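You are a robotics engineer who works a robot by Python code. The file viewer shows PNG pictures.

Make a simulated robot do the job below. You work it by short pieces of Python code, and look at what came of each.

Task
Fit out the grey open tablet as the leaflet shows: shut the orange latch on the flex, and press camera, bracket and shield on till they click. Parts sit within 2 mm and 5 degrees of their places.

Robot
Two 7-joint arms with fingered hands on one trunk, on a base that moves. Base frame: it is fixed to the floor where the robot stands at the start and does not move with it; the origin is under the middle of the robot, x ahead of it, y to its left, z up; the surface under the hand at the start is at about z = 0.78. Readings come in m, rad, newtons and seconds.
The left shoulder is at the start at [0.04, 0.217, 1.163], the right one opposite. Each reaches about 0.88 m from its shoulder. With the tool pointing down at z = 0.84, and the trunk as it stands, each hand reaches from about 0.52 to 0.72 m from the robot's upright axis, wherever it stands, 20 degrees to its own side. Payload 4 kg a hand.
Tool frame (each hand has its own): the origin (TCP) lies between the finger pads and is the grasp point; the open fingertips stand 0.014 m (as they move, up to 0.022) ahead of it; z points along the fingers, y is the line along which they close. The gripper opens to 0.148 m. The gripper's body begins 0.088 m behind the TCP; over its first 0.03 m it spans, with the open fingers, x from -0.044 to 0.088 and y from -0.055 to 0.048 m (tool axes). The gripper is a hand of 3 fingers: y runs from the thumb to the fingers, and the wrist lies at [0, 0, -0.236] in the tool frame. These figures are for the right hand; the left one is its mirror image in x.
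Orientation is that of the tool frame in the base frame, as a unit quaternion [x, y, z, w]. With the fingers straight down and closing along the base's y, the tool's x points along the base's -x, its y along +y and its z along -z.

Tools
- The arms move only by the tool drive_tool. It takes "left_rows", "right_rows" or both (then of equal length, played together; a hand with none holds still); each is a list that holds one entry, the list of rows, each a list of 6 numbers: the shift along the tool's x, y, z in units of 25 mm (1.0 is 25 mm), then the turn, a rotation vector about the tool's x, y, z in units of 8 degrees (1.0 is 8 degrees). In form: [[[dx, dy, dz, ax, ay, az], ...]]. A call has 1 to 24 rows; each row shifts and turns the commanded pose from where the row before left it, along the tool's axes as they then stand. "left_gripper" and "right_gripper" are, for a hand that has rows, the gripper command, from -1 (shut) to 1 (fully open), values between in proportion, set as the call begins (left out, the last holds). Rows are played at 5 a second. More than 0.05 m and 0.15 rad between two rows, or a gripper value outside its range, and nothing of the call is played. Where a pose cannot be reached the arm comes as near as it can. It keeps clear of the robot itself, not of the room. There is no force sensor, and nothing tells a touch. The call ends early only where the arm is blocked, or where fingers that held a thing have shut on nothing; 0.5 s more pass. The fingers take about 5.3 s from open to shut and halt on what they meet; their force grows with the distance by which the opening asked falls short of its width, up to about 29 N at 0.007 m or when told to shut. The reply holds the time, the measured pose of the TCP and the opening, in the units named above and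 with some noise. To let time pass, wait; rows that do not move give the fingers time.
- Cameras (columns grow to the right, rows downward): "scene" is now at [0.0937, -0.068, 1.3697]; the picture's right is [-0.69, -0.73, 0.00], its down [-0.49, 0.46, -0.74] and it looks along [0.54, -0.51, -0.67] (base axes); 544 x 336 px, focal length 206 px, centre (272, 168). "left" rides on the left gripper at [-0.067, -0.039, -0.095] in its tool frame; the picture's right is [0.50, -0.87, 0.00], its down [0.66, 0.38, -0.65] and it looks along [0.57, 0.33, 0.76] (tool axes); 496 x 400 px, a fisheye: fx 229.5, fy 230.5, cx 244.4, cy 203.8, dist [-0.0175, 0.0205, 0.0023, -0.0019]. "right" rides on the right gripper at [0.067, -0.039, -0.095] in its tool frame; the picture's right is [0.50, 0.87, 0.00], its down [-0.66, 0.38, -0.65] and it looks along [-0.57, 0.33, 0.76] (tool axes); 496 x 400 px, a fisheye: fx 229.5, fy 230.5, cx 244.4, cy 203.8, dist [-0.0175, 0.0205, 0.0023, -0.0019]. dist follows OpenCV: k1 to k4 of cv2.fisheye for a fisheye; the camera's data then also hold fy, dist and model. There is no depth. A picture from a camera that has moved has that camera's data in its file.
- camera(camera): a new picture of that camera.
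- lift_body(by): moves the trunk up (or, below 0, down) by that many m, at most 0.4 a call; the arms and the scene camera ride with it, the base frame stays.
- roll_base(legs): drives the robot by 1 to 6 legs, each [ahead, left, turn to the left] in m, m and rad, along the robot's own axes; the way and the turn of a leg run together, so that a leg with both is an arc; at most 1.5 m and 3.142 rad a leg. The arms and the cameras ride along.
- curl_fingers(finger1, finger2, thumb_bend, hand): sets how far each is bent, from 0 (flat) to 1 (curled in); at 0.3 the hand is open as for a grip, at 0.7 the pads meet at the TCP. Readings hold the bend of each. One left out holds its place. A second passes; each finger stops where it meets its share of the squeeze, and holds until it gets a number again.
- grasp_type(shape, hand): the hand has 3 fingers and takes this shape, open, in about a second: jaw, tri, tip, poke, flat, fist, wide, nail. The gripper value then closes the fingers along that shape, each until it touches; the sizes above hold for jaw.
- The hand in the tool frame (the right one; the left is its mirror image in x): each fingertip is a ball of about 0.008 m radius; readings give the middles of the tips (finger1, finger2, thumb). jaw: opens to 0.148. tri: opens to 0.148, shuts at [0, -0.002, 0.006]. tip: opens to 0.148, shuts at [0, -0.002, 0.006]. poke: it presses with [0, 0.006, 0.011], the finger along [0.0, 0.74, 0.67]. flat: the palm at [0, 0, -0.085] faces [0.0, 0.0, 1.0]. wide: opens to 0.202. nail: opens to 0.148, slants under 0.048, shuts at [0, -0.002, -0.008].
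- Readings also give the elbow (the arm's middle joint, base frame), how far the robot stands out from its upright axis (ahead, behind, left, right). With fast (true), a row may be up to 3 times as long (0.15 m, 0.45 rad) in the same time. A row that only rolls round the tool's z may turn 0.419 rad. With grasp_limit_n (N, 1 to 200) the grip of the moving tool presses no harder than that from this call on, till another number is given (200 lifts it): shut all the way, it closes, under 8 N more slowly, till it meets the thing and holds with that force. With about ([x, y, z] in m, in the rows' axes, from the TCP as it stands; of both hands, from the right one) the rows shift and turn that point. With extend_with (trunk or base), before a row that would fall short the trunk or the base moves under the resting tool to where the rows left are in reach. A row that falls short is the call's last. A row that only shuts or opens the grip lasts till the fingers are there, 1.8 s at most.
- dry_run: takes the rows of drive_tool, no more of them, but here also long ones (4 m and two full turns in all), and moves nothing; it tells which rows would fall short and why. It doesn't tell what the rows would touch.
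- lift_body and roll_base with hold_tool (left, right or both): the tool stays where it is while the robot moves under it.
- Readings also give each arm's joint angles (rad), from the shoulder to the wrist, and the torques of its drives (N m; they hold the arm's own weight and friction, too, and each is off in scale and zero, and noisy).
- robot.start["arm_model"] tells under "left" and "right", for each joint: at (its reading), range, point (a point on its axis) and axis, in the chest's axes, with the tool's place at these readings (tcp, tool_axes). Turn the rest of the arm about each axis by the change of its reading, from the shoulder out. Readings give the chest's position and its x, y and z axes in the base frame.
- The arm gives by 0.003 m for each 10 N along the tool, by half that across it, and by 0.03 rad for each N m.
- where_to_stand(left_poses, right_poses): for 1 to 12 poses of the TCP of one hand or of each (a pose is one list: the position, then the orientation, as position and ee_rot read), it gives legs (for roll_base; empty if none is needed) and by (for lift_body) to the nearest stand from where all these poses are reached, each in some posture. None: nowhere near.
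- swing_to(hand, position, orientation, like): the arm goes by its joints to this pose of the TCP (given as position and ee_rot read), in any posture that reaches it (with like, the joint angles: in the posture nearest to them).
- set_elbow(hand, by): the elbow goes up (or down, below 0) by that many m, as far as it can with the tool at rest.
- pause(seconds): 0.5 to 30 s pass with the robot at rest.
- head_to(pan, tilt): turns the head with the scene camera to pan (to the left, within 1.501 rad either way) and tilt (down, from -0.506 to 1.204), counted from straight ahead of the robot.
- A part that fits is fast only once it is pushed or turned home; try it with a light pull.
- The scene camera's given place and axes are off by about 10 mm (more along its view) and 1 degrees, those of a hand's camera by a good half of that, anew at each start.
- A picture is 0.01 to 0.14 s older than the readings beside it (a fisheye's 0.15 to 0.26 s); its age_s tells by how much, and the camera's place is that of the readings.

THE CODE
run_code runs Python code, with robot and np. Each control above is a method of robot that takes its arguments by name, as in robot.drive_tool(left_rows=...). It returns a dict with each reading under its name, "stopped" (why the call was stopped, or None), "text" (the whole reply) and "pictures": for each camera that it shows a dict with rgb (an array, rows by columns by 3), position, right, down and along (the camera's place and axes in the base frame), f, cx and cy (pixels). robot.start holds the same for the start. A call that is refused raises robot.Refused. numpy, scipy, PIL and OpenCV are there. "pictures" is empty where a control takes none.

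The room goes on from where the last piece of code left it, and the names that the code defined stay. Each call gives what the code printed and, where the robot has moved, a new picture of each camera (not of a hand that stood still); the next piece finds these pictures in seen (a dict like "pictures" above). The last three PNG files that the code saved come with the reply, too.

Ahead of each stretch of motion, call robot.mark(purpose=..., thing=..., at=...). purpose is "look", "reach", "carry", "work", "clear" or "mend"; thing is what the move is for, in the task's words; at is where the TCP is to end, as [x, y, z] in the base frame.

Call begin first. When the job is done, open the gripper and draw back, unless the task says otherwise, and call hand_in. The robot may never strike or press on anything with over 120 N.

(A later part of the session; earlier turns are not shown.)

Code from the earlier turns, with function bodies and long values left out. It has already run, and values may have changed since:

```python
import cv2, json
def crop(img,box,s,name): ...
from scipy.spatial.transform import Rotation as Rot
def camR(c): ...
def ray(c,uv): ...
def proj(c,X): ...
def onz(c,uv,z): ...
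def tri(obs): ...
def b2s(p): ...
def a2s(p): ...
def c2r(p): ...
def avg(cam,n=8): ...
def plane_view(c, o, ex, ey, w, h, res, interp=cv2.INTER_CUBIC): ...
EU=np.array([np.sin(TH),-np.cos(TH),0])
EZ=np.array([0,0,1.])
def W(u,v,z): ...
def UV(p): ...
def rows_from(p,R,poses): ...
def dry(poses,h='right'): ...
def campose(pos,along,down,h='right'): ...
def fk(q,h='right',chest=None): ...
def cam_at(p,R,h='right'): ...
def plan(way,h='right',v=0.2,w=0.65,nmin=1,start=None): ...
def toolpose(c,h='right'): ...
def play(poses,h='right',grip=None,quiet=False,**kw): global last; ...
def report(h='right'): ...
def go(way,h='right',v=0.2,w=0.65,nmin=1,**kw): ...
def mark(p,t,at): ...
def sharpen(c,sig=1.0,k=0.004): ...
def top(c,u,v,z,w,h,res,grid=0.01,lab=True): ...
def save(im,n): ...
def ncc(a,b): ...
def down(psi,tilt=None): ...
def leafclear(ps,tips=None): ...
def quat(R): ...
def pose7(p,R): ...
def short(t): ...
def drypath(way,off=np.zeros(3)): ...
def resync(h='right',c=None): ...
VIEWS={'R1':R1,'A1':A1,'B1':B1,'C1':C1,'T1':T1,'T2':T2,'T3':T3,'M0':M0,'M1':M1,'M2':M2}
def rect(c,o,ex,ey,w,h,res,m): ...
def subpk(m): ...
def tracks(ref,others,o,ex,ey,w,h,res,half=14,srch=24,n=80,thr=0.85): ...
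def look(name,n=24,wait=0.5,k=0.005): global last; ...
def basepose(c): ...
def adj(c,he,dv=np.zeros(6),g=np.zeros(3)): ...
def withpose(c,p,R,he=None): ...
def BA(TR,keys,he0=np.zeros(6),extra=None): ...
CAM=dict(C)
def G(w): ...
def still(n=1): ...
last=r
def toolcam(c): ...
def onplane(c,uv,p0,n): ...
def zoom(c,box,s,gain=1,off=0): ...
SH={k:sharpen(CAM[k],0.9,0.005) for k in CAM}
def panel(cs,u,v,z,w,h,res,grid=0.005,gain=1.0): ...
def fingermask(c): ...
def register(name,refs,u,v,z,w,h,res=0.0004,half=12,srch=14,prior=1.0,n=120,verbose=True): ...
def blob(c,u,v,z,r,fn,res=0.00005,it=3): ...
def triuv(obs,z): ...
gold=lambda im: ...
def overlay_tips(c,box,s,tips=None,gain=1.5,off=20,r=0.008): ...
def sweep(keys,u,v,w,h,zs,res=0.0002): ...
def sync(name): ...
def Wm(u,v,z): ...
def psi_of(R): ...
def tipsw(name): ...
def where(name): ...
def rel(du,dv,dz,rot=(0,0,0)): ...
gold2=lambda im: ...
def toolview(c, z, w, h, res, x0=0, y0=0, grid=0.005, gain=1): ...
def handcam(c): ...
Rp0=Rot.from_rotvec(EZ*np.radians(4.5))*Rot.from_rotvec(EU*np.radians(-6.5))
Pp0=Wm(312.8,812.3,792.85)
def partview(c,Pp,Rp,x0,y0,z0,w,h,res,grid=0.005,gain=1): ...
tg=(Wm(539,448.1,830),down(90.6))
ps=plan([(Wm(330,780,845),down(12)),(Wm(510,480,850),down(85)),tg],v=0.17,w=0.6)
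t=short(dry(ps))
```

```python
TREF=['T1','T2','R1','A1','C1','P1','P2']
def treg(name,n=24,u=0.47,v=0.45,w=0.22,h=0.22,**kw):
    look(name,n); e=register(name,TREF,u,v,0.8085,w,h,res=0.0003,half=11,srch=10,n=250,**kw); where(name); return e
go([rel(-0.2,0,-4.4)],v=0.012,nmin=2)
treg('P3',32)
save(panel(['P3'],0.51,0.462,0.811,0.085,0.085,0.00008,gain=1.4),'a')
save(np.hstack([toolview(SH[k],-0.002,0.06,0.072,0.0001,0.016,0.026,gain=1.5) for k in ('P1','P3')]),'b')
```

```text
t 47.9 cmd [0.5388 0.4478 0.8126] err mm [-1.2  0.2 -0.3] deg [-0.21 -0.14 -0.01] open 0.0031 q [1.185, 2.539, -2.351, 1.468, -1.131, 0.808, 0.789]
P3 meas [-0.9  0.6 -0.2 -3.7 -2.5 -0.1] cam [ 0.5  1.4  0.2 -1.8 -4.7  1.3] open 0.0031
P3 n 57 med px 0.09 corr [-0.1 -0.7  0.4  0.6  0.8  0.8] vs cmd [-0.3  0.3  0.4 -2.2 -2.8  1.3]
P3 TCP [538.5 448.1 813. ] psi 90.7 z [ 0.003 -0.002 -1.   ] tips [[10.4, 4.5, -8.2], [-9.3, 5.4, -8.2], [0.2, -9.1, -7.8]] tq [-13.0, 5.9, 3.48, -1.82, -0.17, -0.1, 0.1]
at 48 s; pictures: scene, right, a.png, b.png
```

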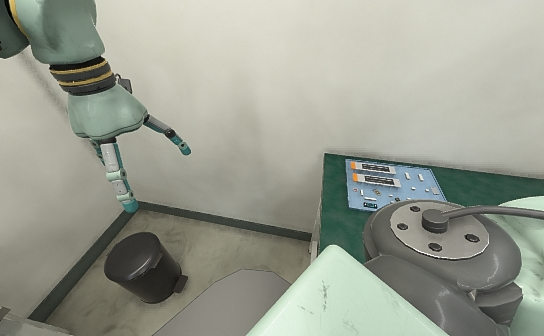

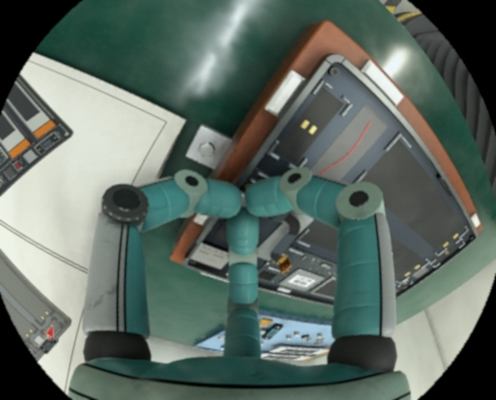

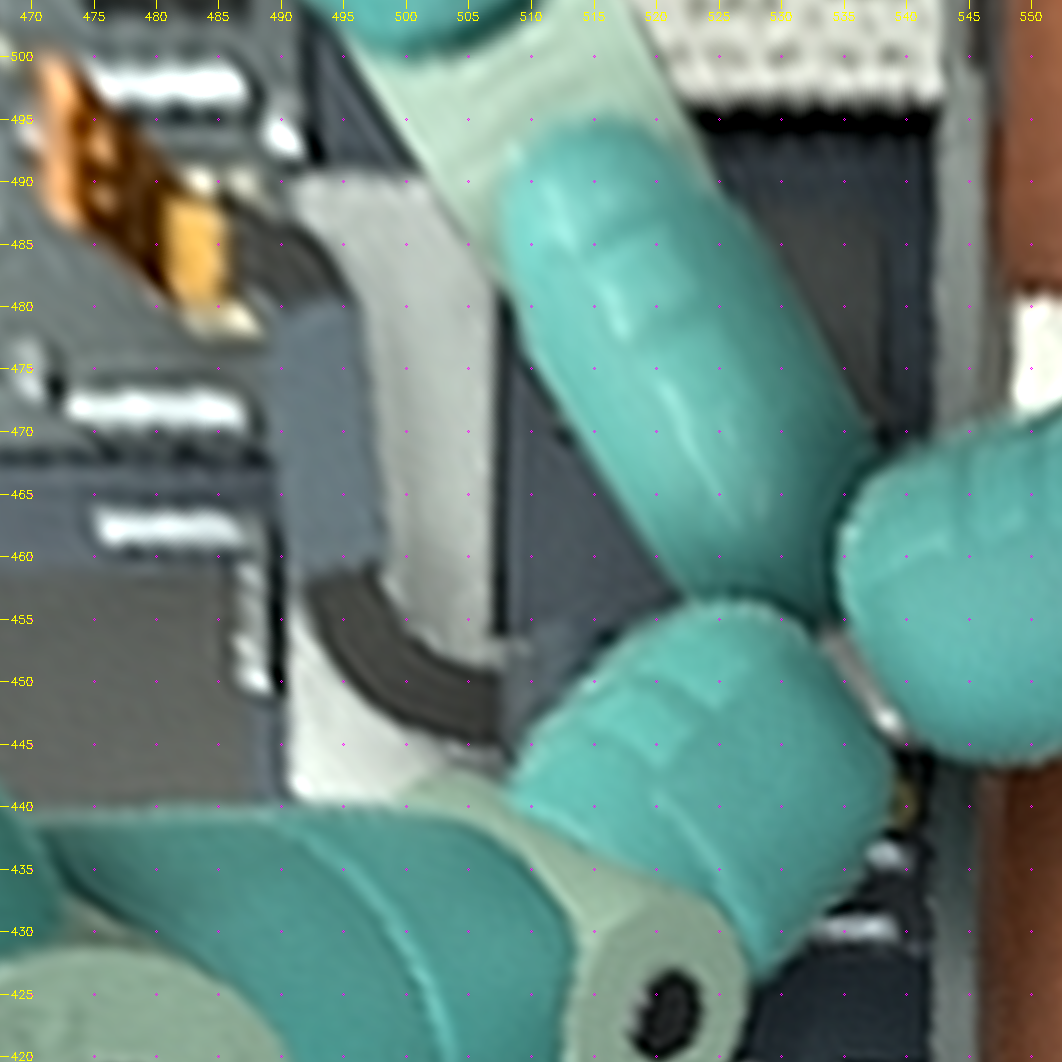

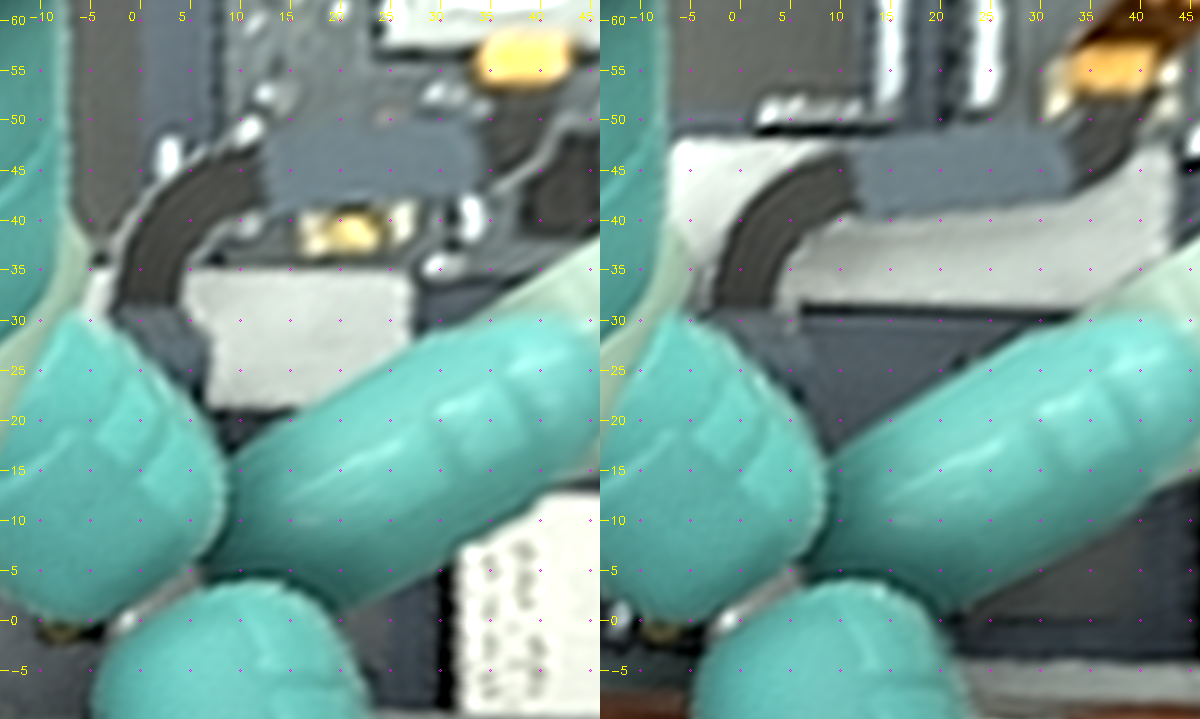

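```python
mark('clear','port with the flex',Wm(538.5,448,828))
play(still(1),grip=G(0.016)); print(last['right_fingertips'])
sync('P3')
go([rel(0,0,10)],v=0.04,nmin=2)
tg=(Wm(490,485,830),down(30,(0,-4,0)))
mark('reach','orange latch',Wm(493,485,818))
ps=plan([(Wm(530,454,830),down(80)),tg],v=0.1); print(leafclear(ps),short(dry(ps)))
play(ps,grip=G(0.036))
treg('P4',32,u=0.49,v=0.47); print(tipsw('P4'))
save(panel(['P4'],0.51,0.467,0.8103,0.085,0.085,0.00008,gain=1.4),'a')
```

```text
t 49.6 cmd [0.5388 0.4478 0.8126] err mm [-0.9  0.5 -0.1] deg [-0.21 -0.14 -0.01] open 0.0145 q [1.185, 2.538, -2.351, 1.466, -1.131, 0.81, 0.787]
[[0.0141, 0.0079, -0.0086], [-0.0143, 0.0082, -0.0085], [0.0006, -0.0164, -0.0081]]
t 50.4 cmd [0.5385 0.4481 0.823 ] err mm [ 0.6  0.3 -1.7] deg [-0.09  0.02 -0.08] open 0.0145 q [1.164, 2.548, -2.334, 1.475, -1.124, 0.822, 0.777]
[0.026 0.029 0.031 0.034 0.038 0.042 0.046 0.05  0.051] every row is in reach
t 52.5 cmd [0.49  0.485 0.83 ] err mm [ 1.2 -0.2  0.4] deg [-0.06 -0.22 -0.06] open 0.0348 q [0.852, 2.361, -2.342, 1.698, -0.812, 0.45, 2.005]
P4 meas [ 1.1 -0.4  0.5 -3.  -3.   1.7] cam [ 0.7 -0.4  1.1 -0.3 -6.2  1.9] open 0.0348
P4 n 75 med px 0.09 corr [-0.5 -0.4 -0.5  0.3 -0.9  0.3] vs cmd [ 0.4 -0.8  0.3 -1.4 -5.5  2.1]
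P4 TCP [490.4 484.2 830.3] psi 30.1 z [ 0.075 -0.001 -0.997] tips [[23.1, 12.5, -8.7], [-23.0, 12.6, -8.0], [0.0, -25.6, -8.0]] tq [-8.61, 11.97, 1.69, -2.19, -0.12, -0.08, -0.05]
[[463.5939 483.4204 836.987 ]
 [503.3588 506.6436 839.2561]
 [502.6359 462.0598 839.258 ]]
at 53 s; pictures: scene, right, a.png
```

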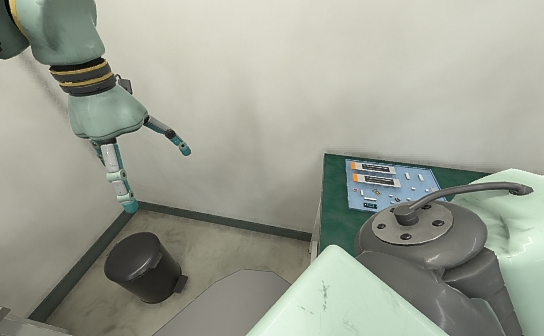

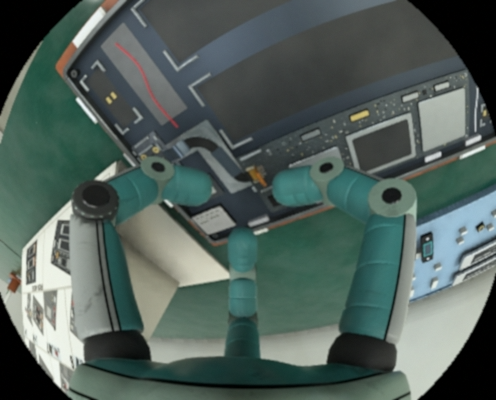

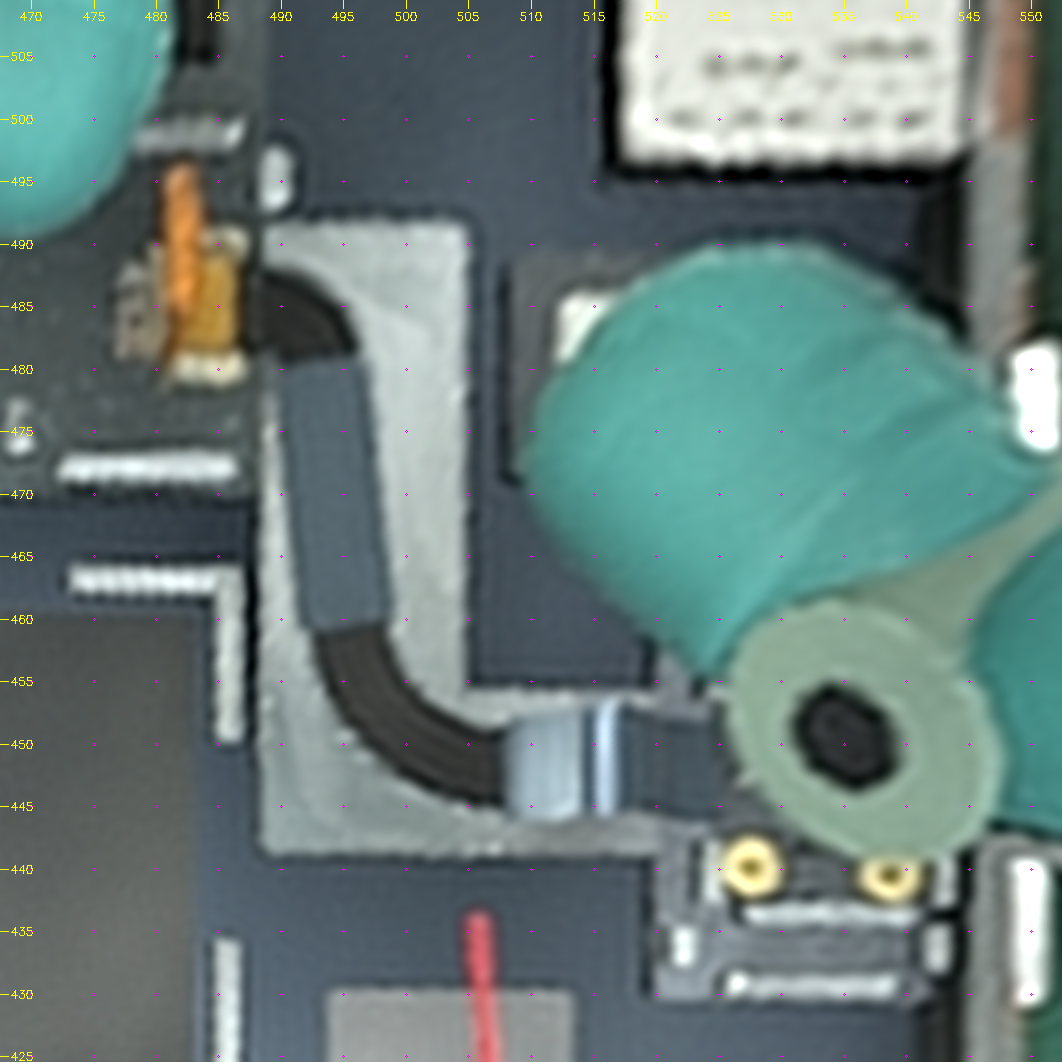

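```python
TREF+=['P4']
sync('P4'); Rl=down(30,(0,-4,0))
mark('work','orange latch',Wm(506,485.4,814.5))
go([(Wm(494,485.4,821),Rl),(Wm(497,485.4,818),None),(Wm(503,485.4,817.7),None),(Wm(505.5,485.4,816.8),None)],v=0.015)
treg('P5',32,u=0.49,v=0.47); print(tipsw('P5'))
save(panel(['P4','P5'],0.49,0.485,0.812,0.045,0.045,0.00006,gain=1.4),'a')
```

```text
t 54.9 cmd [0.5055 0.4854 0.8168] err mm [-0.1  1.3  0.6] deg [0.35 0.48 0.19] open 0.0353 q [0.935, 2.358, -2.386, 1.616, -0.81, 0.497, 1.941]
P5 meas [-1.5  0.6 -1.1  6.1  8.4  3.2] cam [-0.3  0.6 -1.1  6.2  3.9  3.3] open 0.0353
P5 n 71 med px 0.07 corr [ 0.4 -0.4  1.1 -1.5 -1.2  0.1] vs cmd [-0.5  0.2  0.   4.7  4.9  3.3]
P5 TCP [505.  485.6 816.8] psi 30.1 z [ 0.065  0.005 -0.998] tips [[23.1, 12.5, -8.7], [-23.0, 12.6, -8.0], [0.0, -25.6, -8.0]] tq [-10.0, 9.75, 1.53, -2.26, -0.12, -0.15, 0.06]
[[478.1985 484.747  823.7889]
 [517.9569 508.0062 825.7848]
 [517.2877 463.4223 825.5215]]
at 55 s; pictures: scene, right, a.png
```

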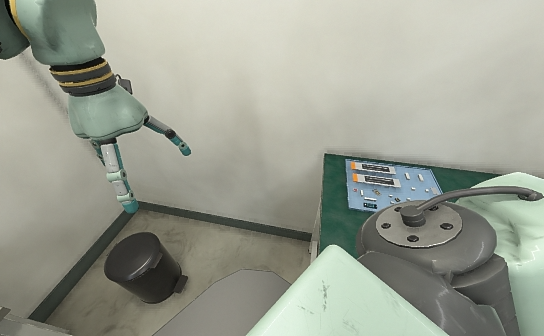

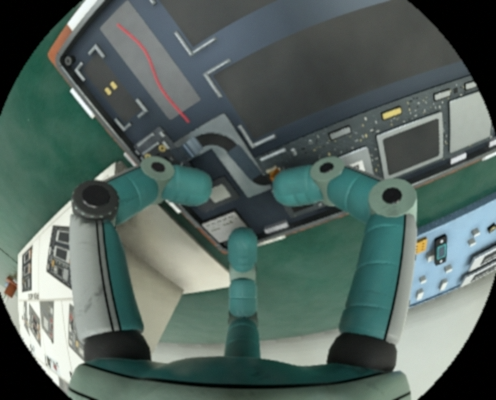

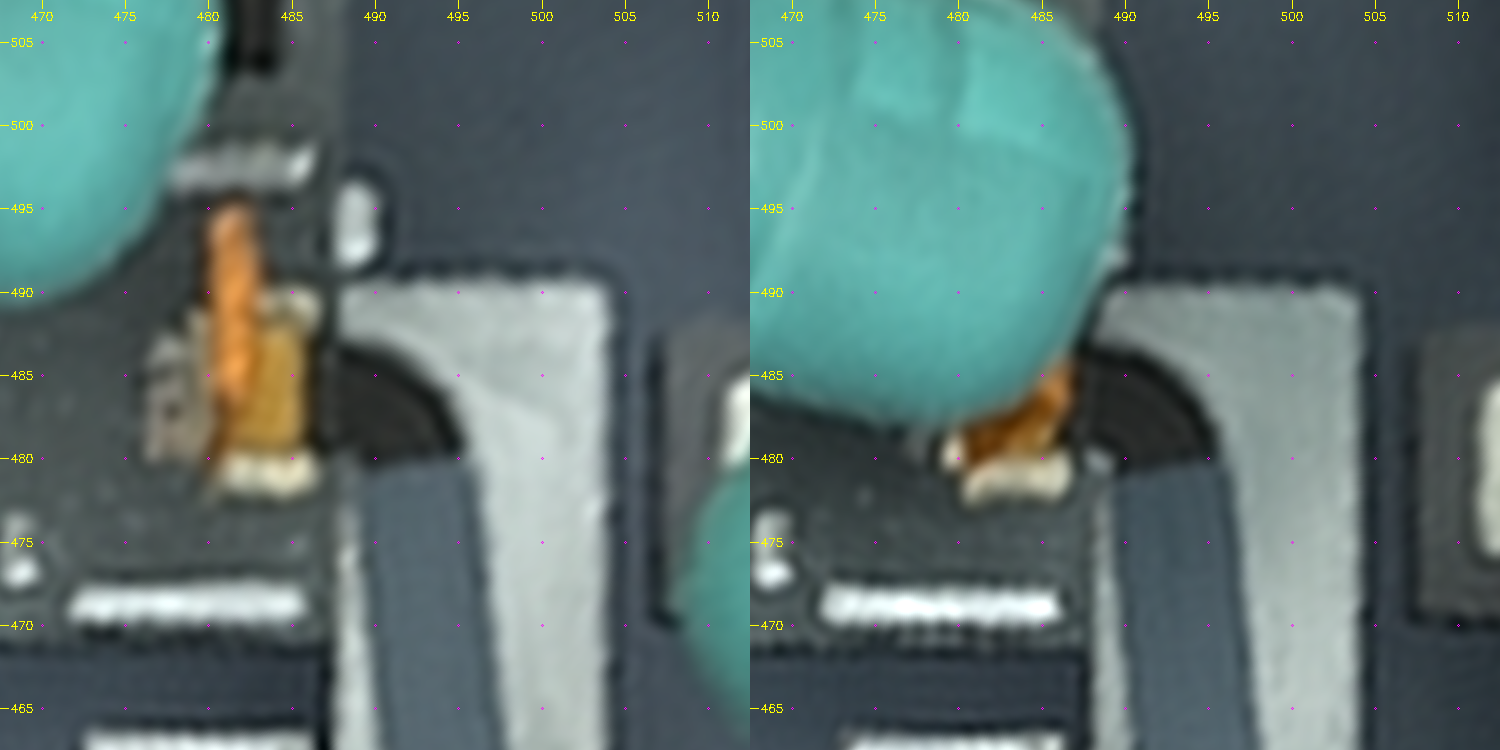

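```python
go([rel(1.6,0,-1.4),rel(2.3,0,-3.4)],v=0.008)
treg('P6',32,u=0.49,v=0.47); print(tipsw('P6'))
save(panel(['P5','P6'],0.49,0.485,0.812,0.045,0.045,0.00006,gain=1.6),'a')
```

```text
t 56.4 cmd [0.5078 0.4854 0.8134] err mm [-1.2  0.9 -1.3] deg [0.35 0.48 0.19] open 0.0353 q [0.951, 2.353, -2.398, 1.6, -0.81, 0.499, 1.936]
P6 meas [-1.2  1.1 -1.6  6.1  8.4  3.2] cam [-1.8  0.9 -0.1  4.5  5.6  1.6] open 0.0353
P6 n 71 med px 0.07 corr [ 0.8 -0.6  0.8 -1.1 -1.6  0.9] vs cmd [-0.6  0.5 -0.1  4.2  5.4  3.3]
P6 TCP [507.2 485.9 813.3] psi 30.1 z [ 0.064  0.004 -0.998] tips [[23.1, 12.5, -8.7], [-23.0, 12.6, -8.0], [0.0, -25.6, -8.0]] tq [-9.9, 9.87, 1.44, -2.31, -0.15, -0.13, -0.01]
[[480.4029 485.0232 820.3086]
 [520.1618 508.284  822.2762]
 [519.4932 463.7    822.034 ]]
at 57 s; pictures: scene, right, a.png
```

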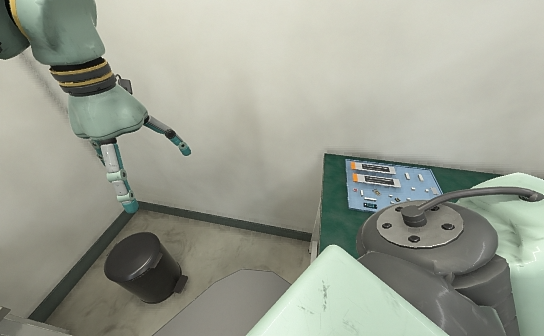

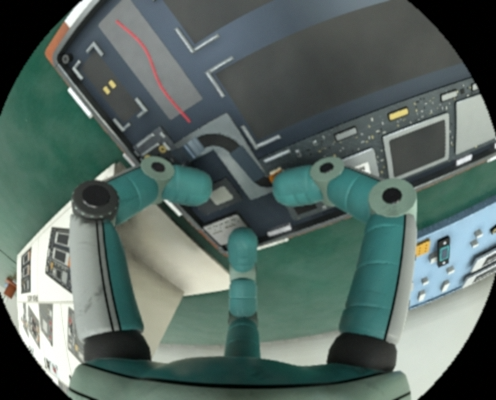

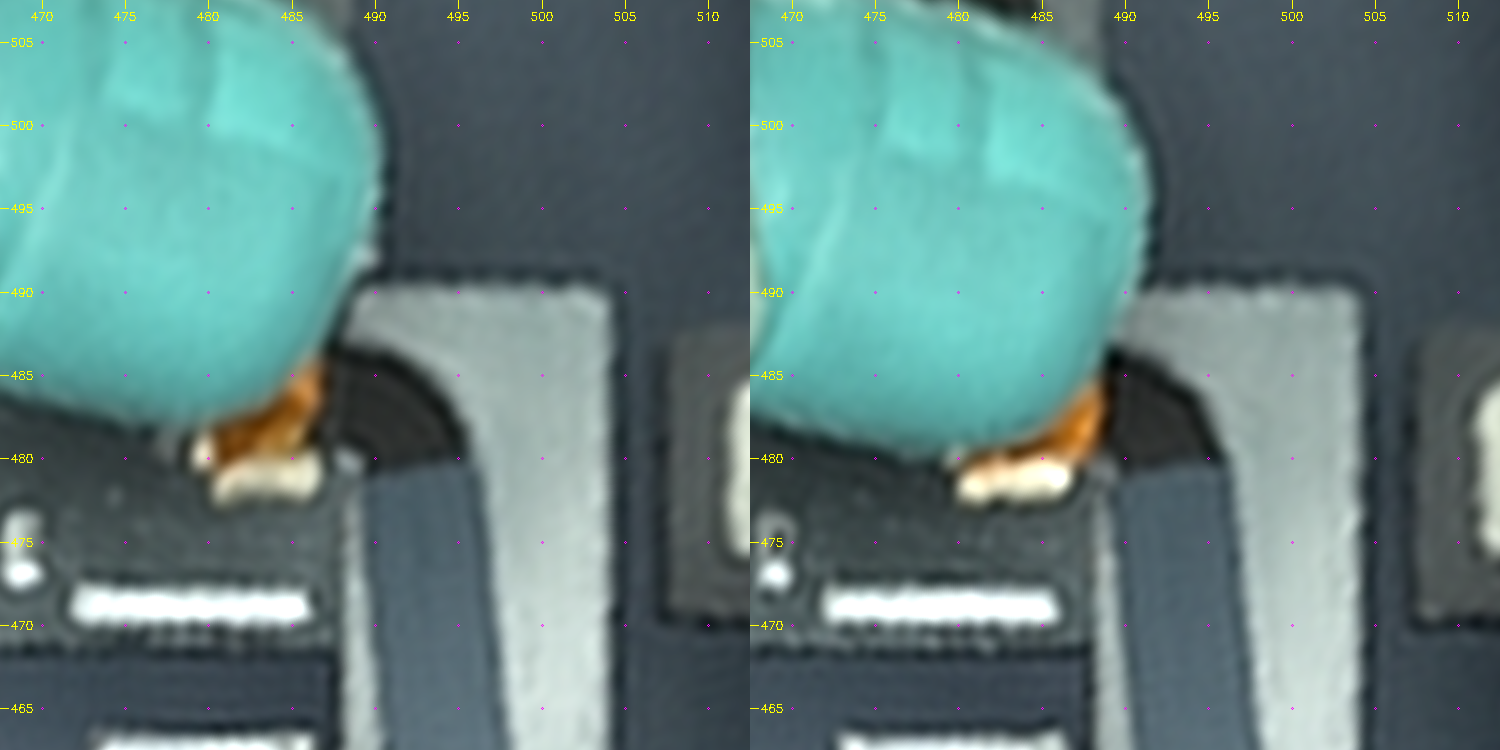

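```python
go([rel(0,0,-1.9)],v=0.008,nmin=2)
treg('P7',32,u=0.49,v=0.47); print(tipsw('P7'))
save(panel(['P6','P7'],0.49,0.485,0.812,0.045,0.045,0.00006,gain=1.6),'a')
def jointshift(a,b):
    # how far each finger's last joint has moved in the picture between two views, px
    o=[]
    ct=toolcam(VIEWS[a])
    for t in VIEWS[a]['rd']['right_fingertips']:
        t=np.array(t); d=np.r_[t[:2]/np.linalg.norm(t[:2]),0]; j=t+d*0.0207+[0,0,-0.0074]; s=np.cross(d,[0,0,1.]); 
        k=s@(ct['position']-j); j=j+(s*np.sign(k)*0.009 if abs(k)>0.02 else [0,0,-0.006])
        x_,y_=proj(ct,j)[0].round().astype(int); g=[VIEWS[k]['rgbf'].mean(-1).astype(np.float32) for k in (a,b)]
        m=cv2.matchTemplate(g[1][y_-16:y_+17,x_-16:x_+17],g[0][y_-8:y_+9,x_-8:x_+9],cv2.TM_CCOEFF_NORMED); m=cv2.resize(m,None,fx=10,fy=10,interpolation=cv2.INTER_CUBIC)
        o.append(((np.array(cv2.minMaxLoc(m)[3])-84.5)/10).round(1).tolist())
    return o
print(jointshift('P4','P6'),jointshift('P4','P7'))
```

```text
t 57.9 cmd [0.5078 0.4854 0.8115] err mm [-0.7 -0.1  0.4] deg [0.35 0.48 0.19] open 0.0352 q [0.958, 2.349, -2.405, 1.597, -0.808, 0.497, 1.934]
P7 meas [-1.   0.3  0.8  2.5  9.9  3.1] cam [-1.8  0.1  1.4  6.1  7.1  1.8] open 0.0361
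P7 n 75 med px 0.07 corr [ 0.5  0.2 -0.7  0.  -2.   0.2] vs cmd [-0.9  0.4  0.4  4.3  6.5  2.6]
P7 TCP [506.9 485.8 811.9] psi 30.1 z [ 0.063  0.004 -0.998] tips [[21.9, 12.9, -7.8], [-23.0, 12.6, -8.0], [0.0, -25.6, -8.0]] tq [-9.85, 9.75, 1.49, -1.86, -0.2, -0.04, -0.04]
[[481.033  485.9768 818.0685]
 [519.918  508.2579 820.8346]
 [519.2186 463.6743 820.5904]]
[[0.6, 0.6], [-0.2, 0.0], [-0.2, 0.2]] [[-1.2, 1.2], [-0.4, 0.2], [-0.2, -0.6]]
at 58 s; pictures: scene, a.png
```

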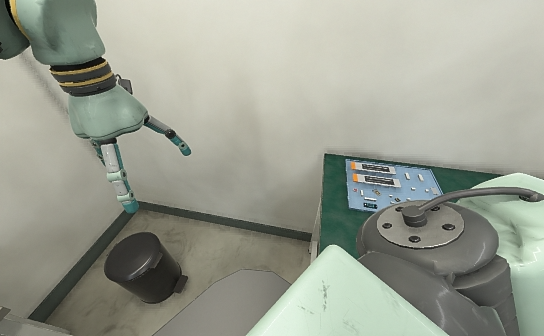

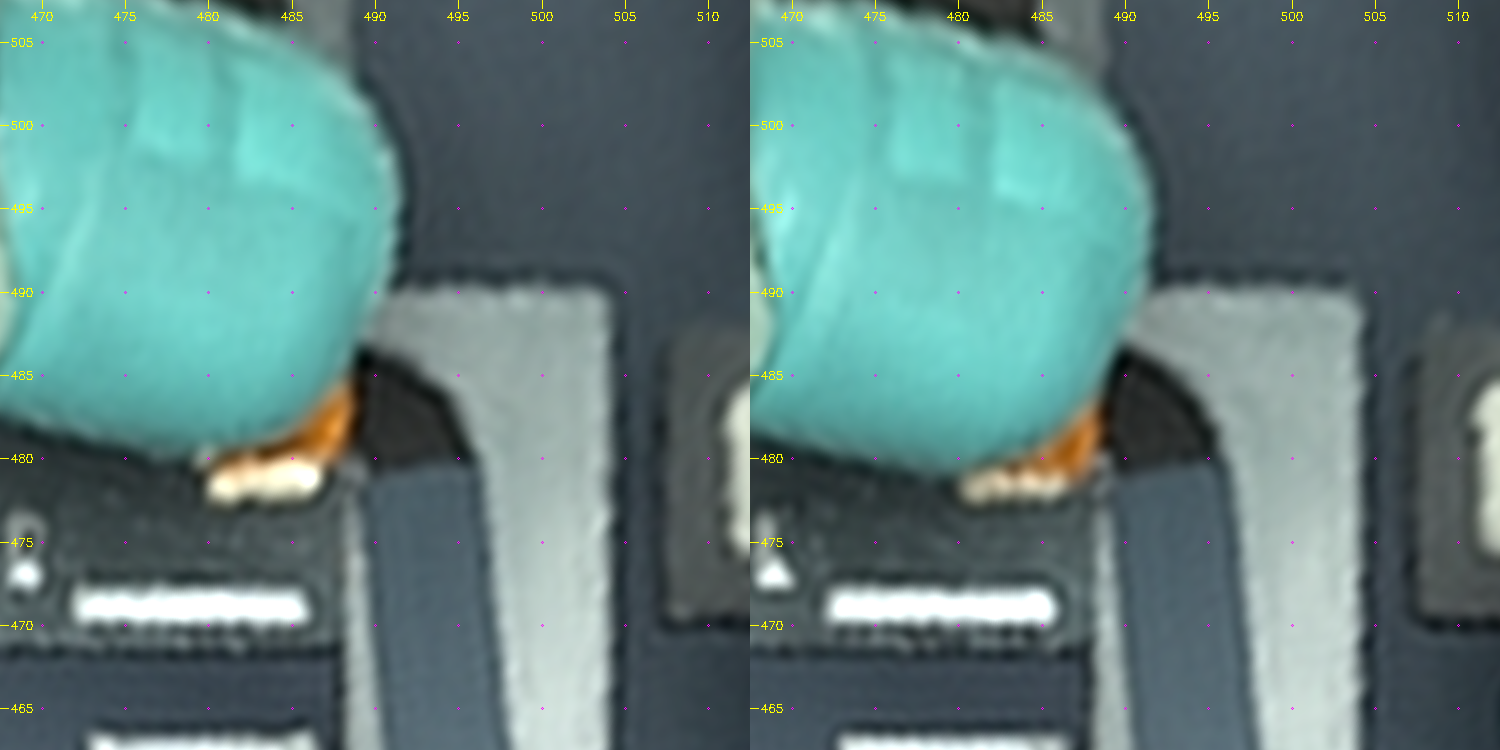

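```python
sync('P7')
tg=(Wm(492,500,834),down(25))
mark('clear','orange latch',tg[0])
go([rel(0,0,8),tg],v=0.06)
treg('P8',32,u=0.49,v=0.47)
save(panel(['P8'],0.51,0.467,0.811,0.09,0.085,0.00008,gain=1.4),'a')
save(panel(['M1','M3'],0.375,0.665,0.7884,0.07,0.08,0.00009),'b')
```

```text
t 59.8 cmd [0.492 0.5   0.834] err mm [ 0.7 -0.9 -0.2] deg [ 0.1   0.21 -0.14] open 0.036 q [0.925, 2.379, -2.313, 1.588, -0.787, 0.634, 1.948]
P8 meas [ 1.1 -0.1 -0.6 -0.1  4.5 -2.5] cam [ 0.8  0.3 -0.9  2.7 -2.1 -0.5] open 0.036
P8 n 111 med px 0.09 corr [-0.1 -0.4  0.2 -0.3 -1.9  0.2] vs cmd [ 0.8 -0.3 -0.6  1.  -0.7 -1.3]
P8 TCP [492.8 499.7 833.4] psi 24.9 z [ 0.001  0.001 -1.   ] tips [[22.8, 13.4, -7.9], [-23.0, 12.6, -8.0], [0.0, -25.6, -8.0]] tq [-9.72, 10.3, 2.54, -2.32, -0.14, -0.16, 0.01]
at 60 s; pictures: scene, right, a.png, b.png
```

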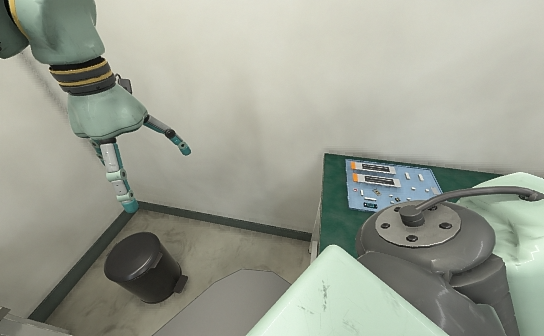

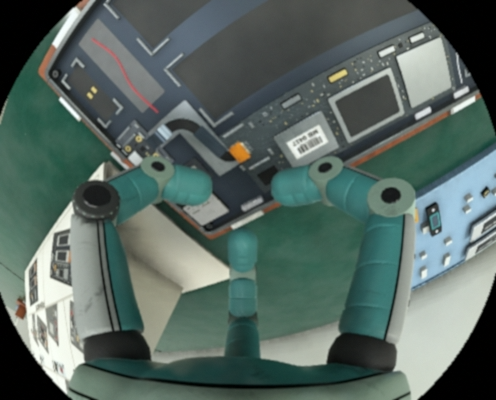

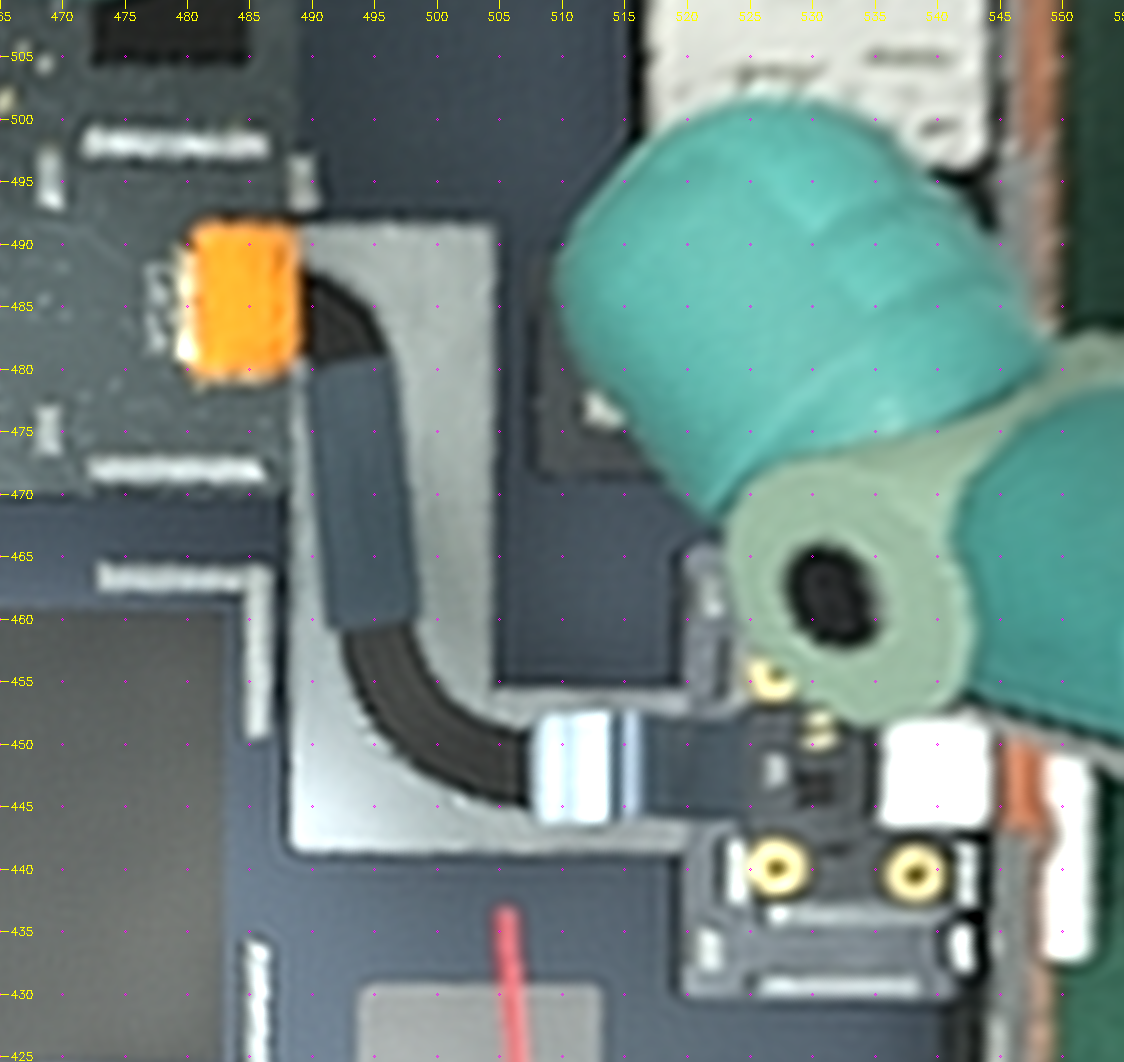

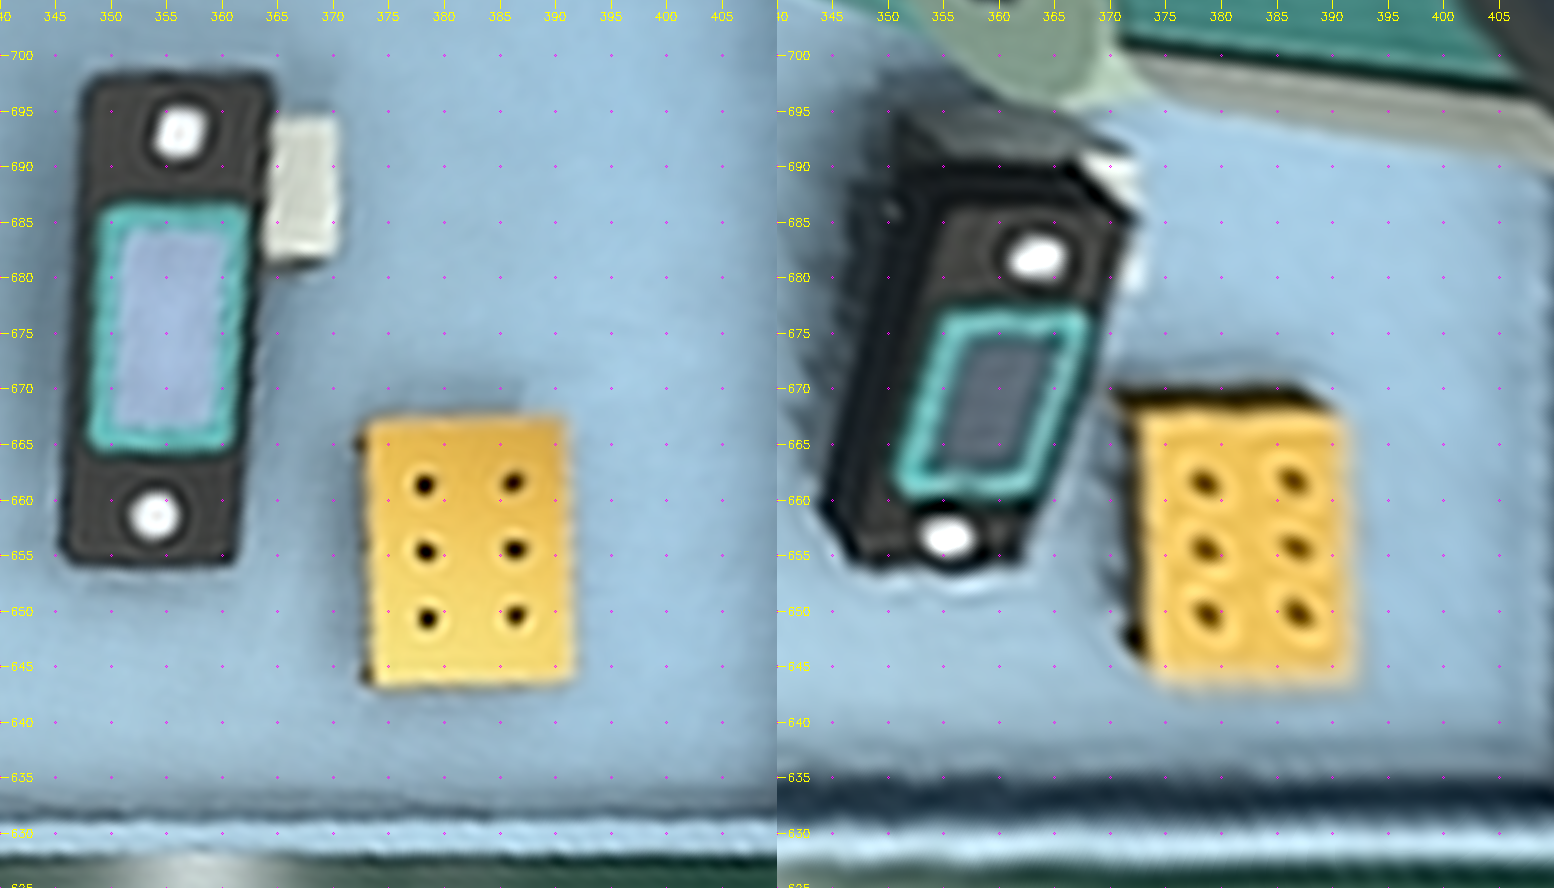

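```python
TREF+=['P8']
MREF=['M1','M3','N1','M0','N2']
def mreg(name,u,v,n=24,w=0.24,h=0.2,**kw):
    look(name,n); e=register(name,MREF,u,v,0.789,w,h,res=0.0003,half=12,srch=14,n=200,**kw); where(name); return e
sync('P8')
tg=(Wm(382.5,651.5,803),down(61.5))
ps=plan([(Wm(400,630,832),down(58)),tg],v=0.16); t=short(dry(ps)); print(t)
mark('reach','shield',Wm(382.5,651.5,787.3))
play(ps,grip=G(0.032))
mreg('Q1',0.34,0.69,32); print(tipsw('Q1'))
save(panel(['Q1'],0.38,0.66,0.7884,0.09,0.08,0.00008),'a')
```

```text
every row is in reach
t 62.8 cmd [0.3825 0.6515 0.803 ] err mm [ 0.4  1.7 -0.6] deg [-0.24 -0.08  0.06] open 0.0313 q [0.761, 2.058, -1.972, 1.51, -0.948, 0.674, 1.772]
Q1 meas [ 0.9  0.6 -1.3 -4.2 -1.5  1. ] cam [ 0.8 -0.5  0.  -2.2 -0.1 -1.2] open 0.0313
Q1 n 15 med px 0.13 corr [-0.2  0.   0.2  0.5  0.4 -1.5] vs cmd [ 0.6  0.1 -0.5 -2.7 -0.4 -1.6]
Q1 TCP [383.1 651.6 802.5] psi 61.4 z [ 0.    -0.003 -1.   ] tips [[19.7, 12.2, -8.2], [-21.5, 12.3, -8.3], [0.4, -23.4, -8.7]] tq [-3.67, 15.55, 2.64, -2.6, -0.13, -0.06, 0.0]
[[362.9492 640.1208 810.7585]
 [382.5787 676.3443 810.7696]
 [403.4439 640.0311 811.276 ]]
at 63 s; pictures: scene, right, a.png
```

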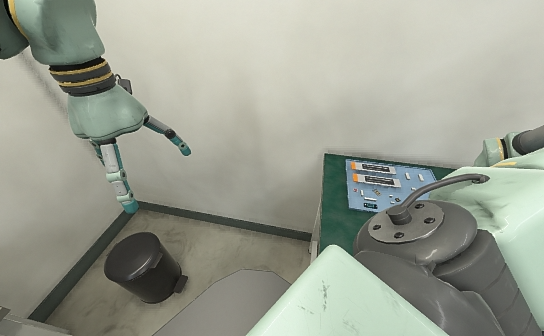

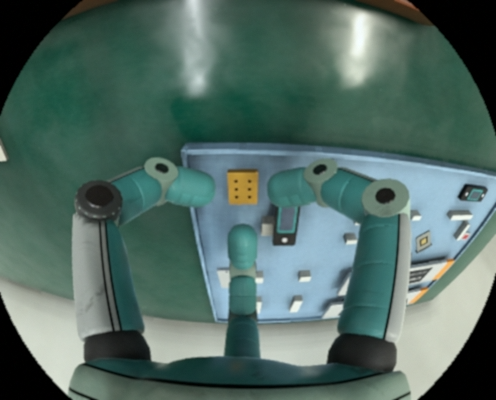

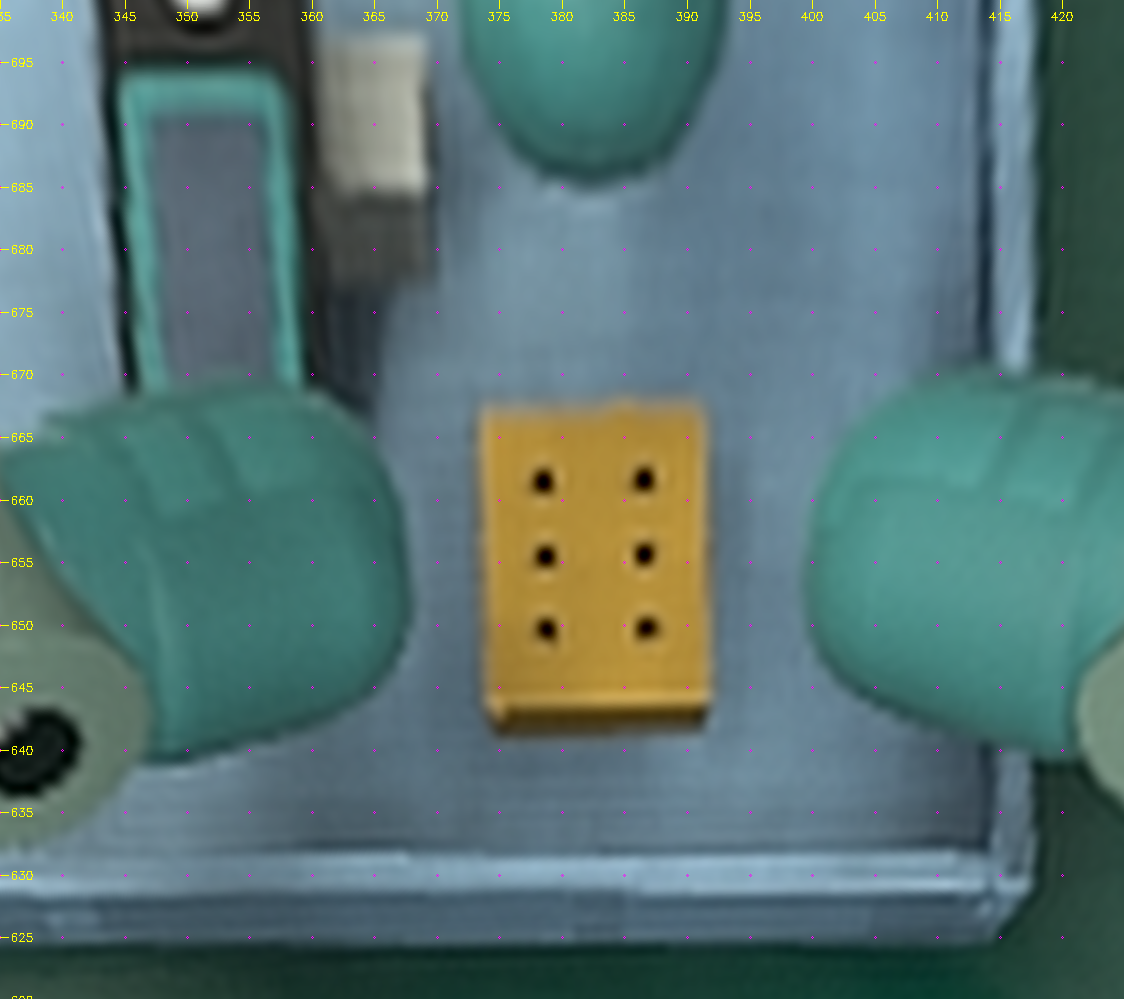

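```python
MREF+=['Q1']
sync('Q1')
go([(Wm(382.8,651.6,787.5),down(61.1))],v=0.03,nmin=3)
mreg('Q2',0.34,0.69,16)
save(panel(['Q1','Q2'],0.382,0.655,0.7884,0.06,0.06,0.00008),'a')
```

```text
t 64.5 cmd [0.3828 0.6516 0.7875] err mm [-1.9  0.8 -0.5] deg [ 0.13  0.1  -0.16] open 0.0313 q [0.787, 2.03, -2.018, 1.497, -0.923, 0.632, 1.782]
Q2 meas [-1.7  0.5 -0.5  2.2  1.7 -2.8] cam [-0.3  1.  -0.1  7.1  1.9 -0.8] open 0.0313
Q2 n 22 med px 0.14 corr [ 0.3  0.1 -0.1 -0.  -0.1  1.1] vs cmd [-0.7  0.8 -0.4  4.7  1.7 -0.7]
Q2 TCP [382.1 652.4 787.1] psi 61.1 z [-0.002  0.005 -1.   ] tips [[19.7, 12.2, -8.2], [-21.5, 12.3, -8.3], [0.4, -23.4, -8.7]] tq [-4.13, 15.12, 2.17, -2.0, -0.14, 0.02, 0.03]
at 65 s; pictures: scene, right, a.png
```

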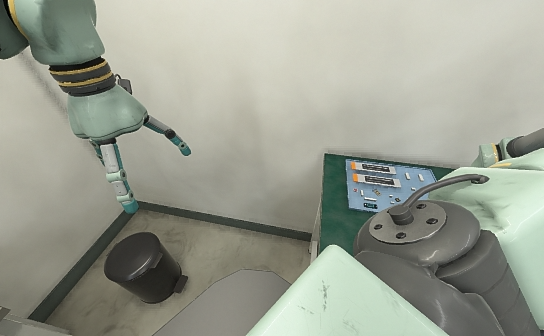

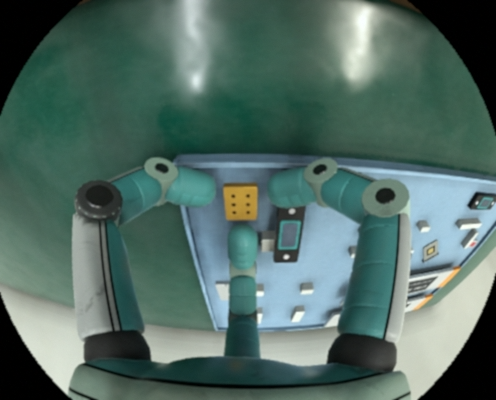

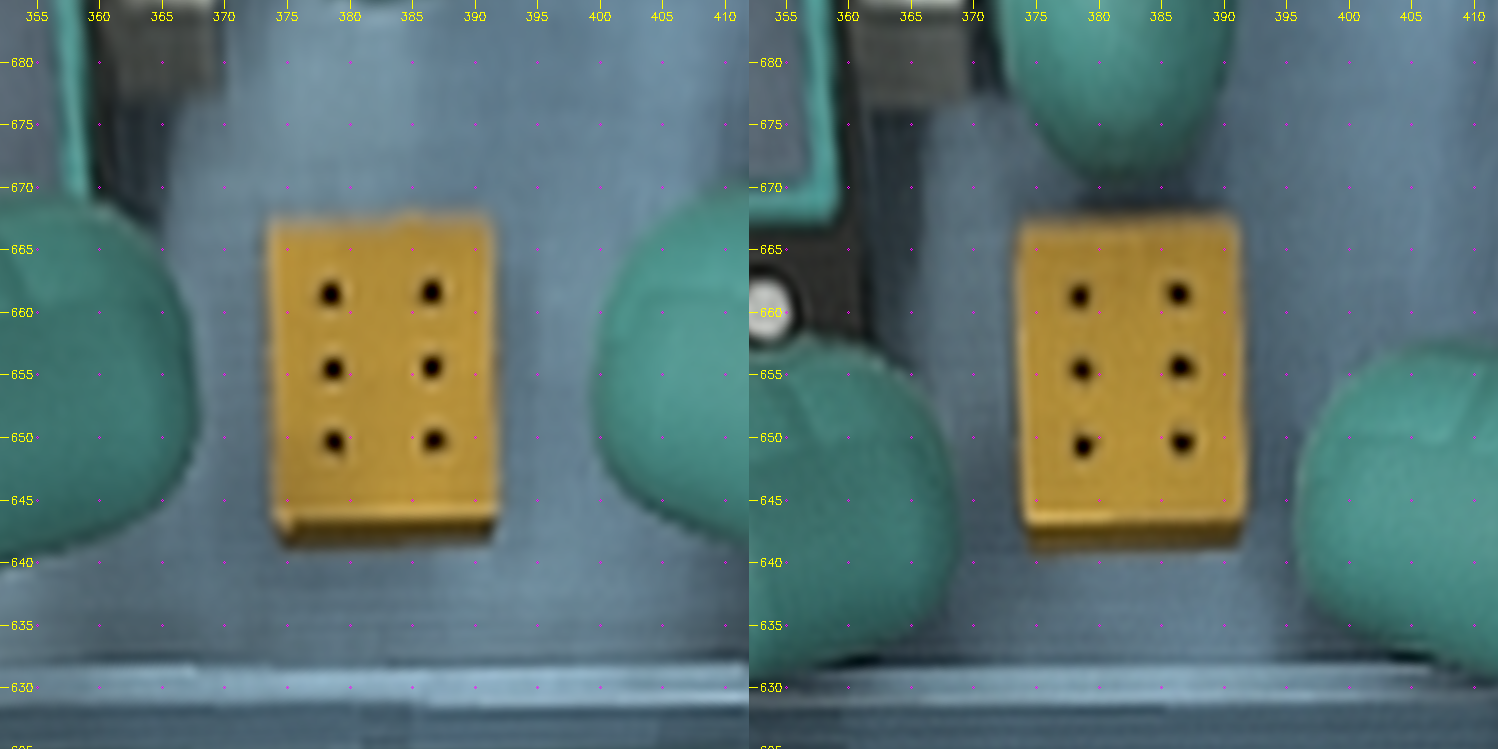

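```python
go([rel(0.6,-0.6,0.3)],nmin=1,grip=-1,grasp_limit_n=5,quiet=True)
last=robot.pause(seconds=1.0); print(last['right_opening'])
mreg('Q3',0.34,0.69,16)
save(panel(['Q2','Q3'],0.382,0.655,0.7884,0.06,0.06,0.00008),'a')
```

```text
0.0002
Q3 meas [ 0.5  0.1  0.9  2.2  1.7 -2.8] cam [ 0.3 -0.   1.5  6.7  1.5 -1.6] open 0.0002
Q3 n 11 med px 0.19 corr [-0.  -0.  -0.  -0.4 -0.4  1.3] vs cmd [ 0.4  0.   1.2  4.   1.2 -0.9]
Q3 TCP [383.8 651.  789. ] psi 61.0 z [-0.001  0.004 -1.   ] tips [[5.9, 3.2, -6.8], [-6.5, 4.0, -6.7], [-0.1, -7.8, -6.7]] tq [-3.81, 13.53, 2.37, -1.92, -0.14, -0.07, -0.02]
at 68 s; pictures: scene, right, a.png
```

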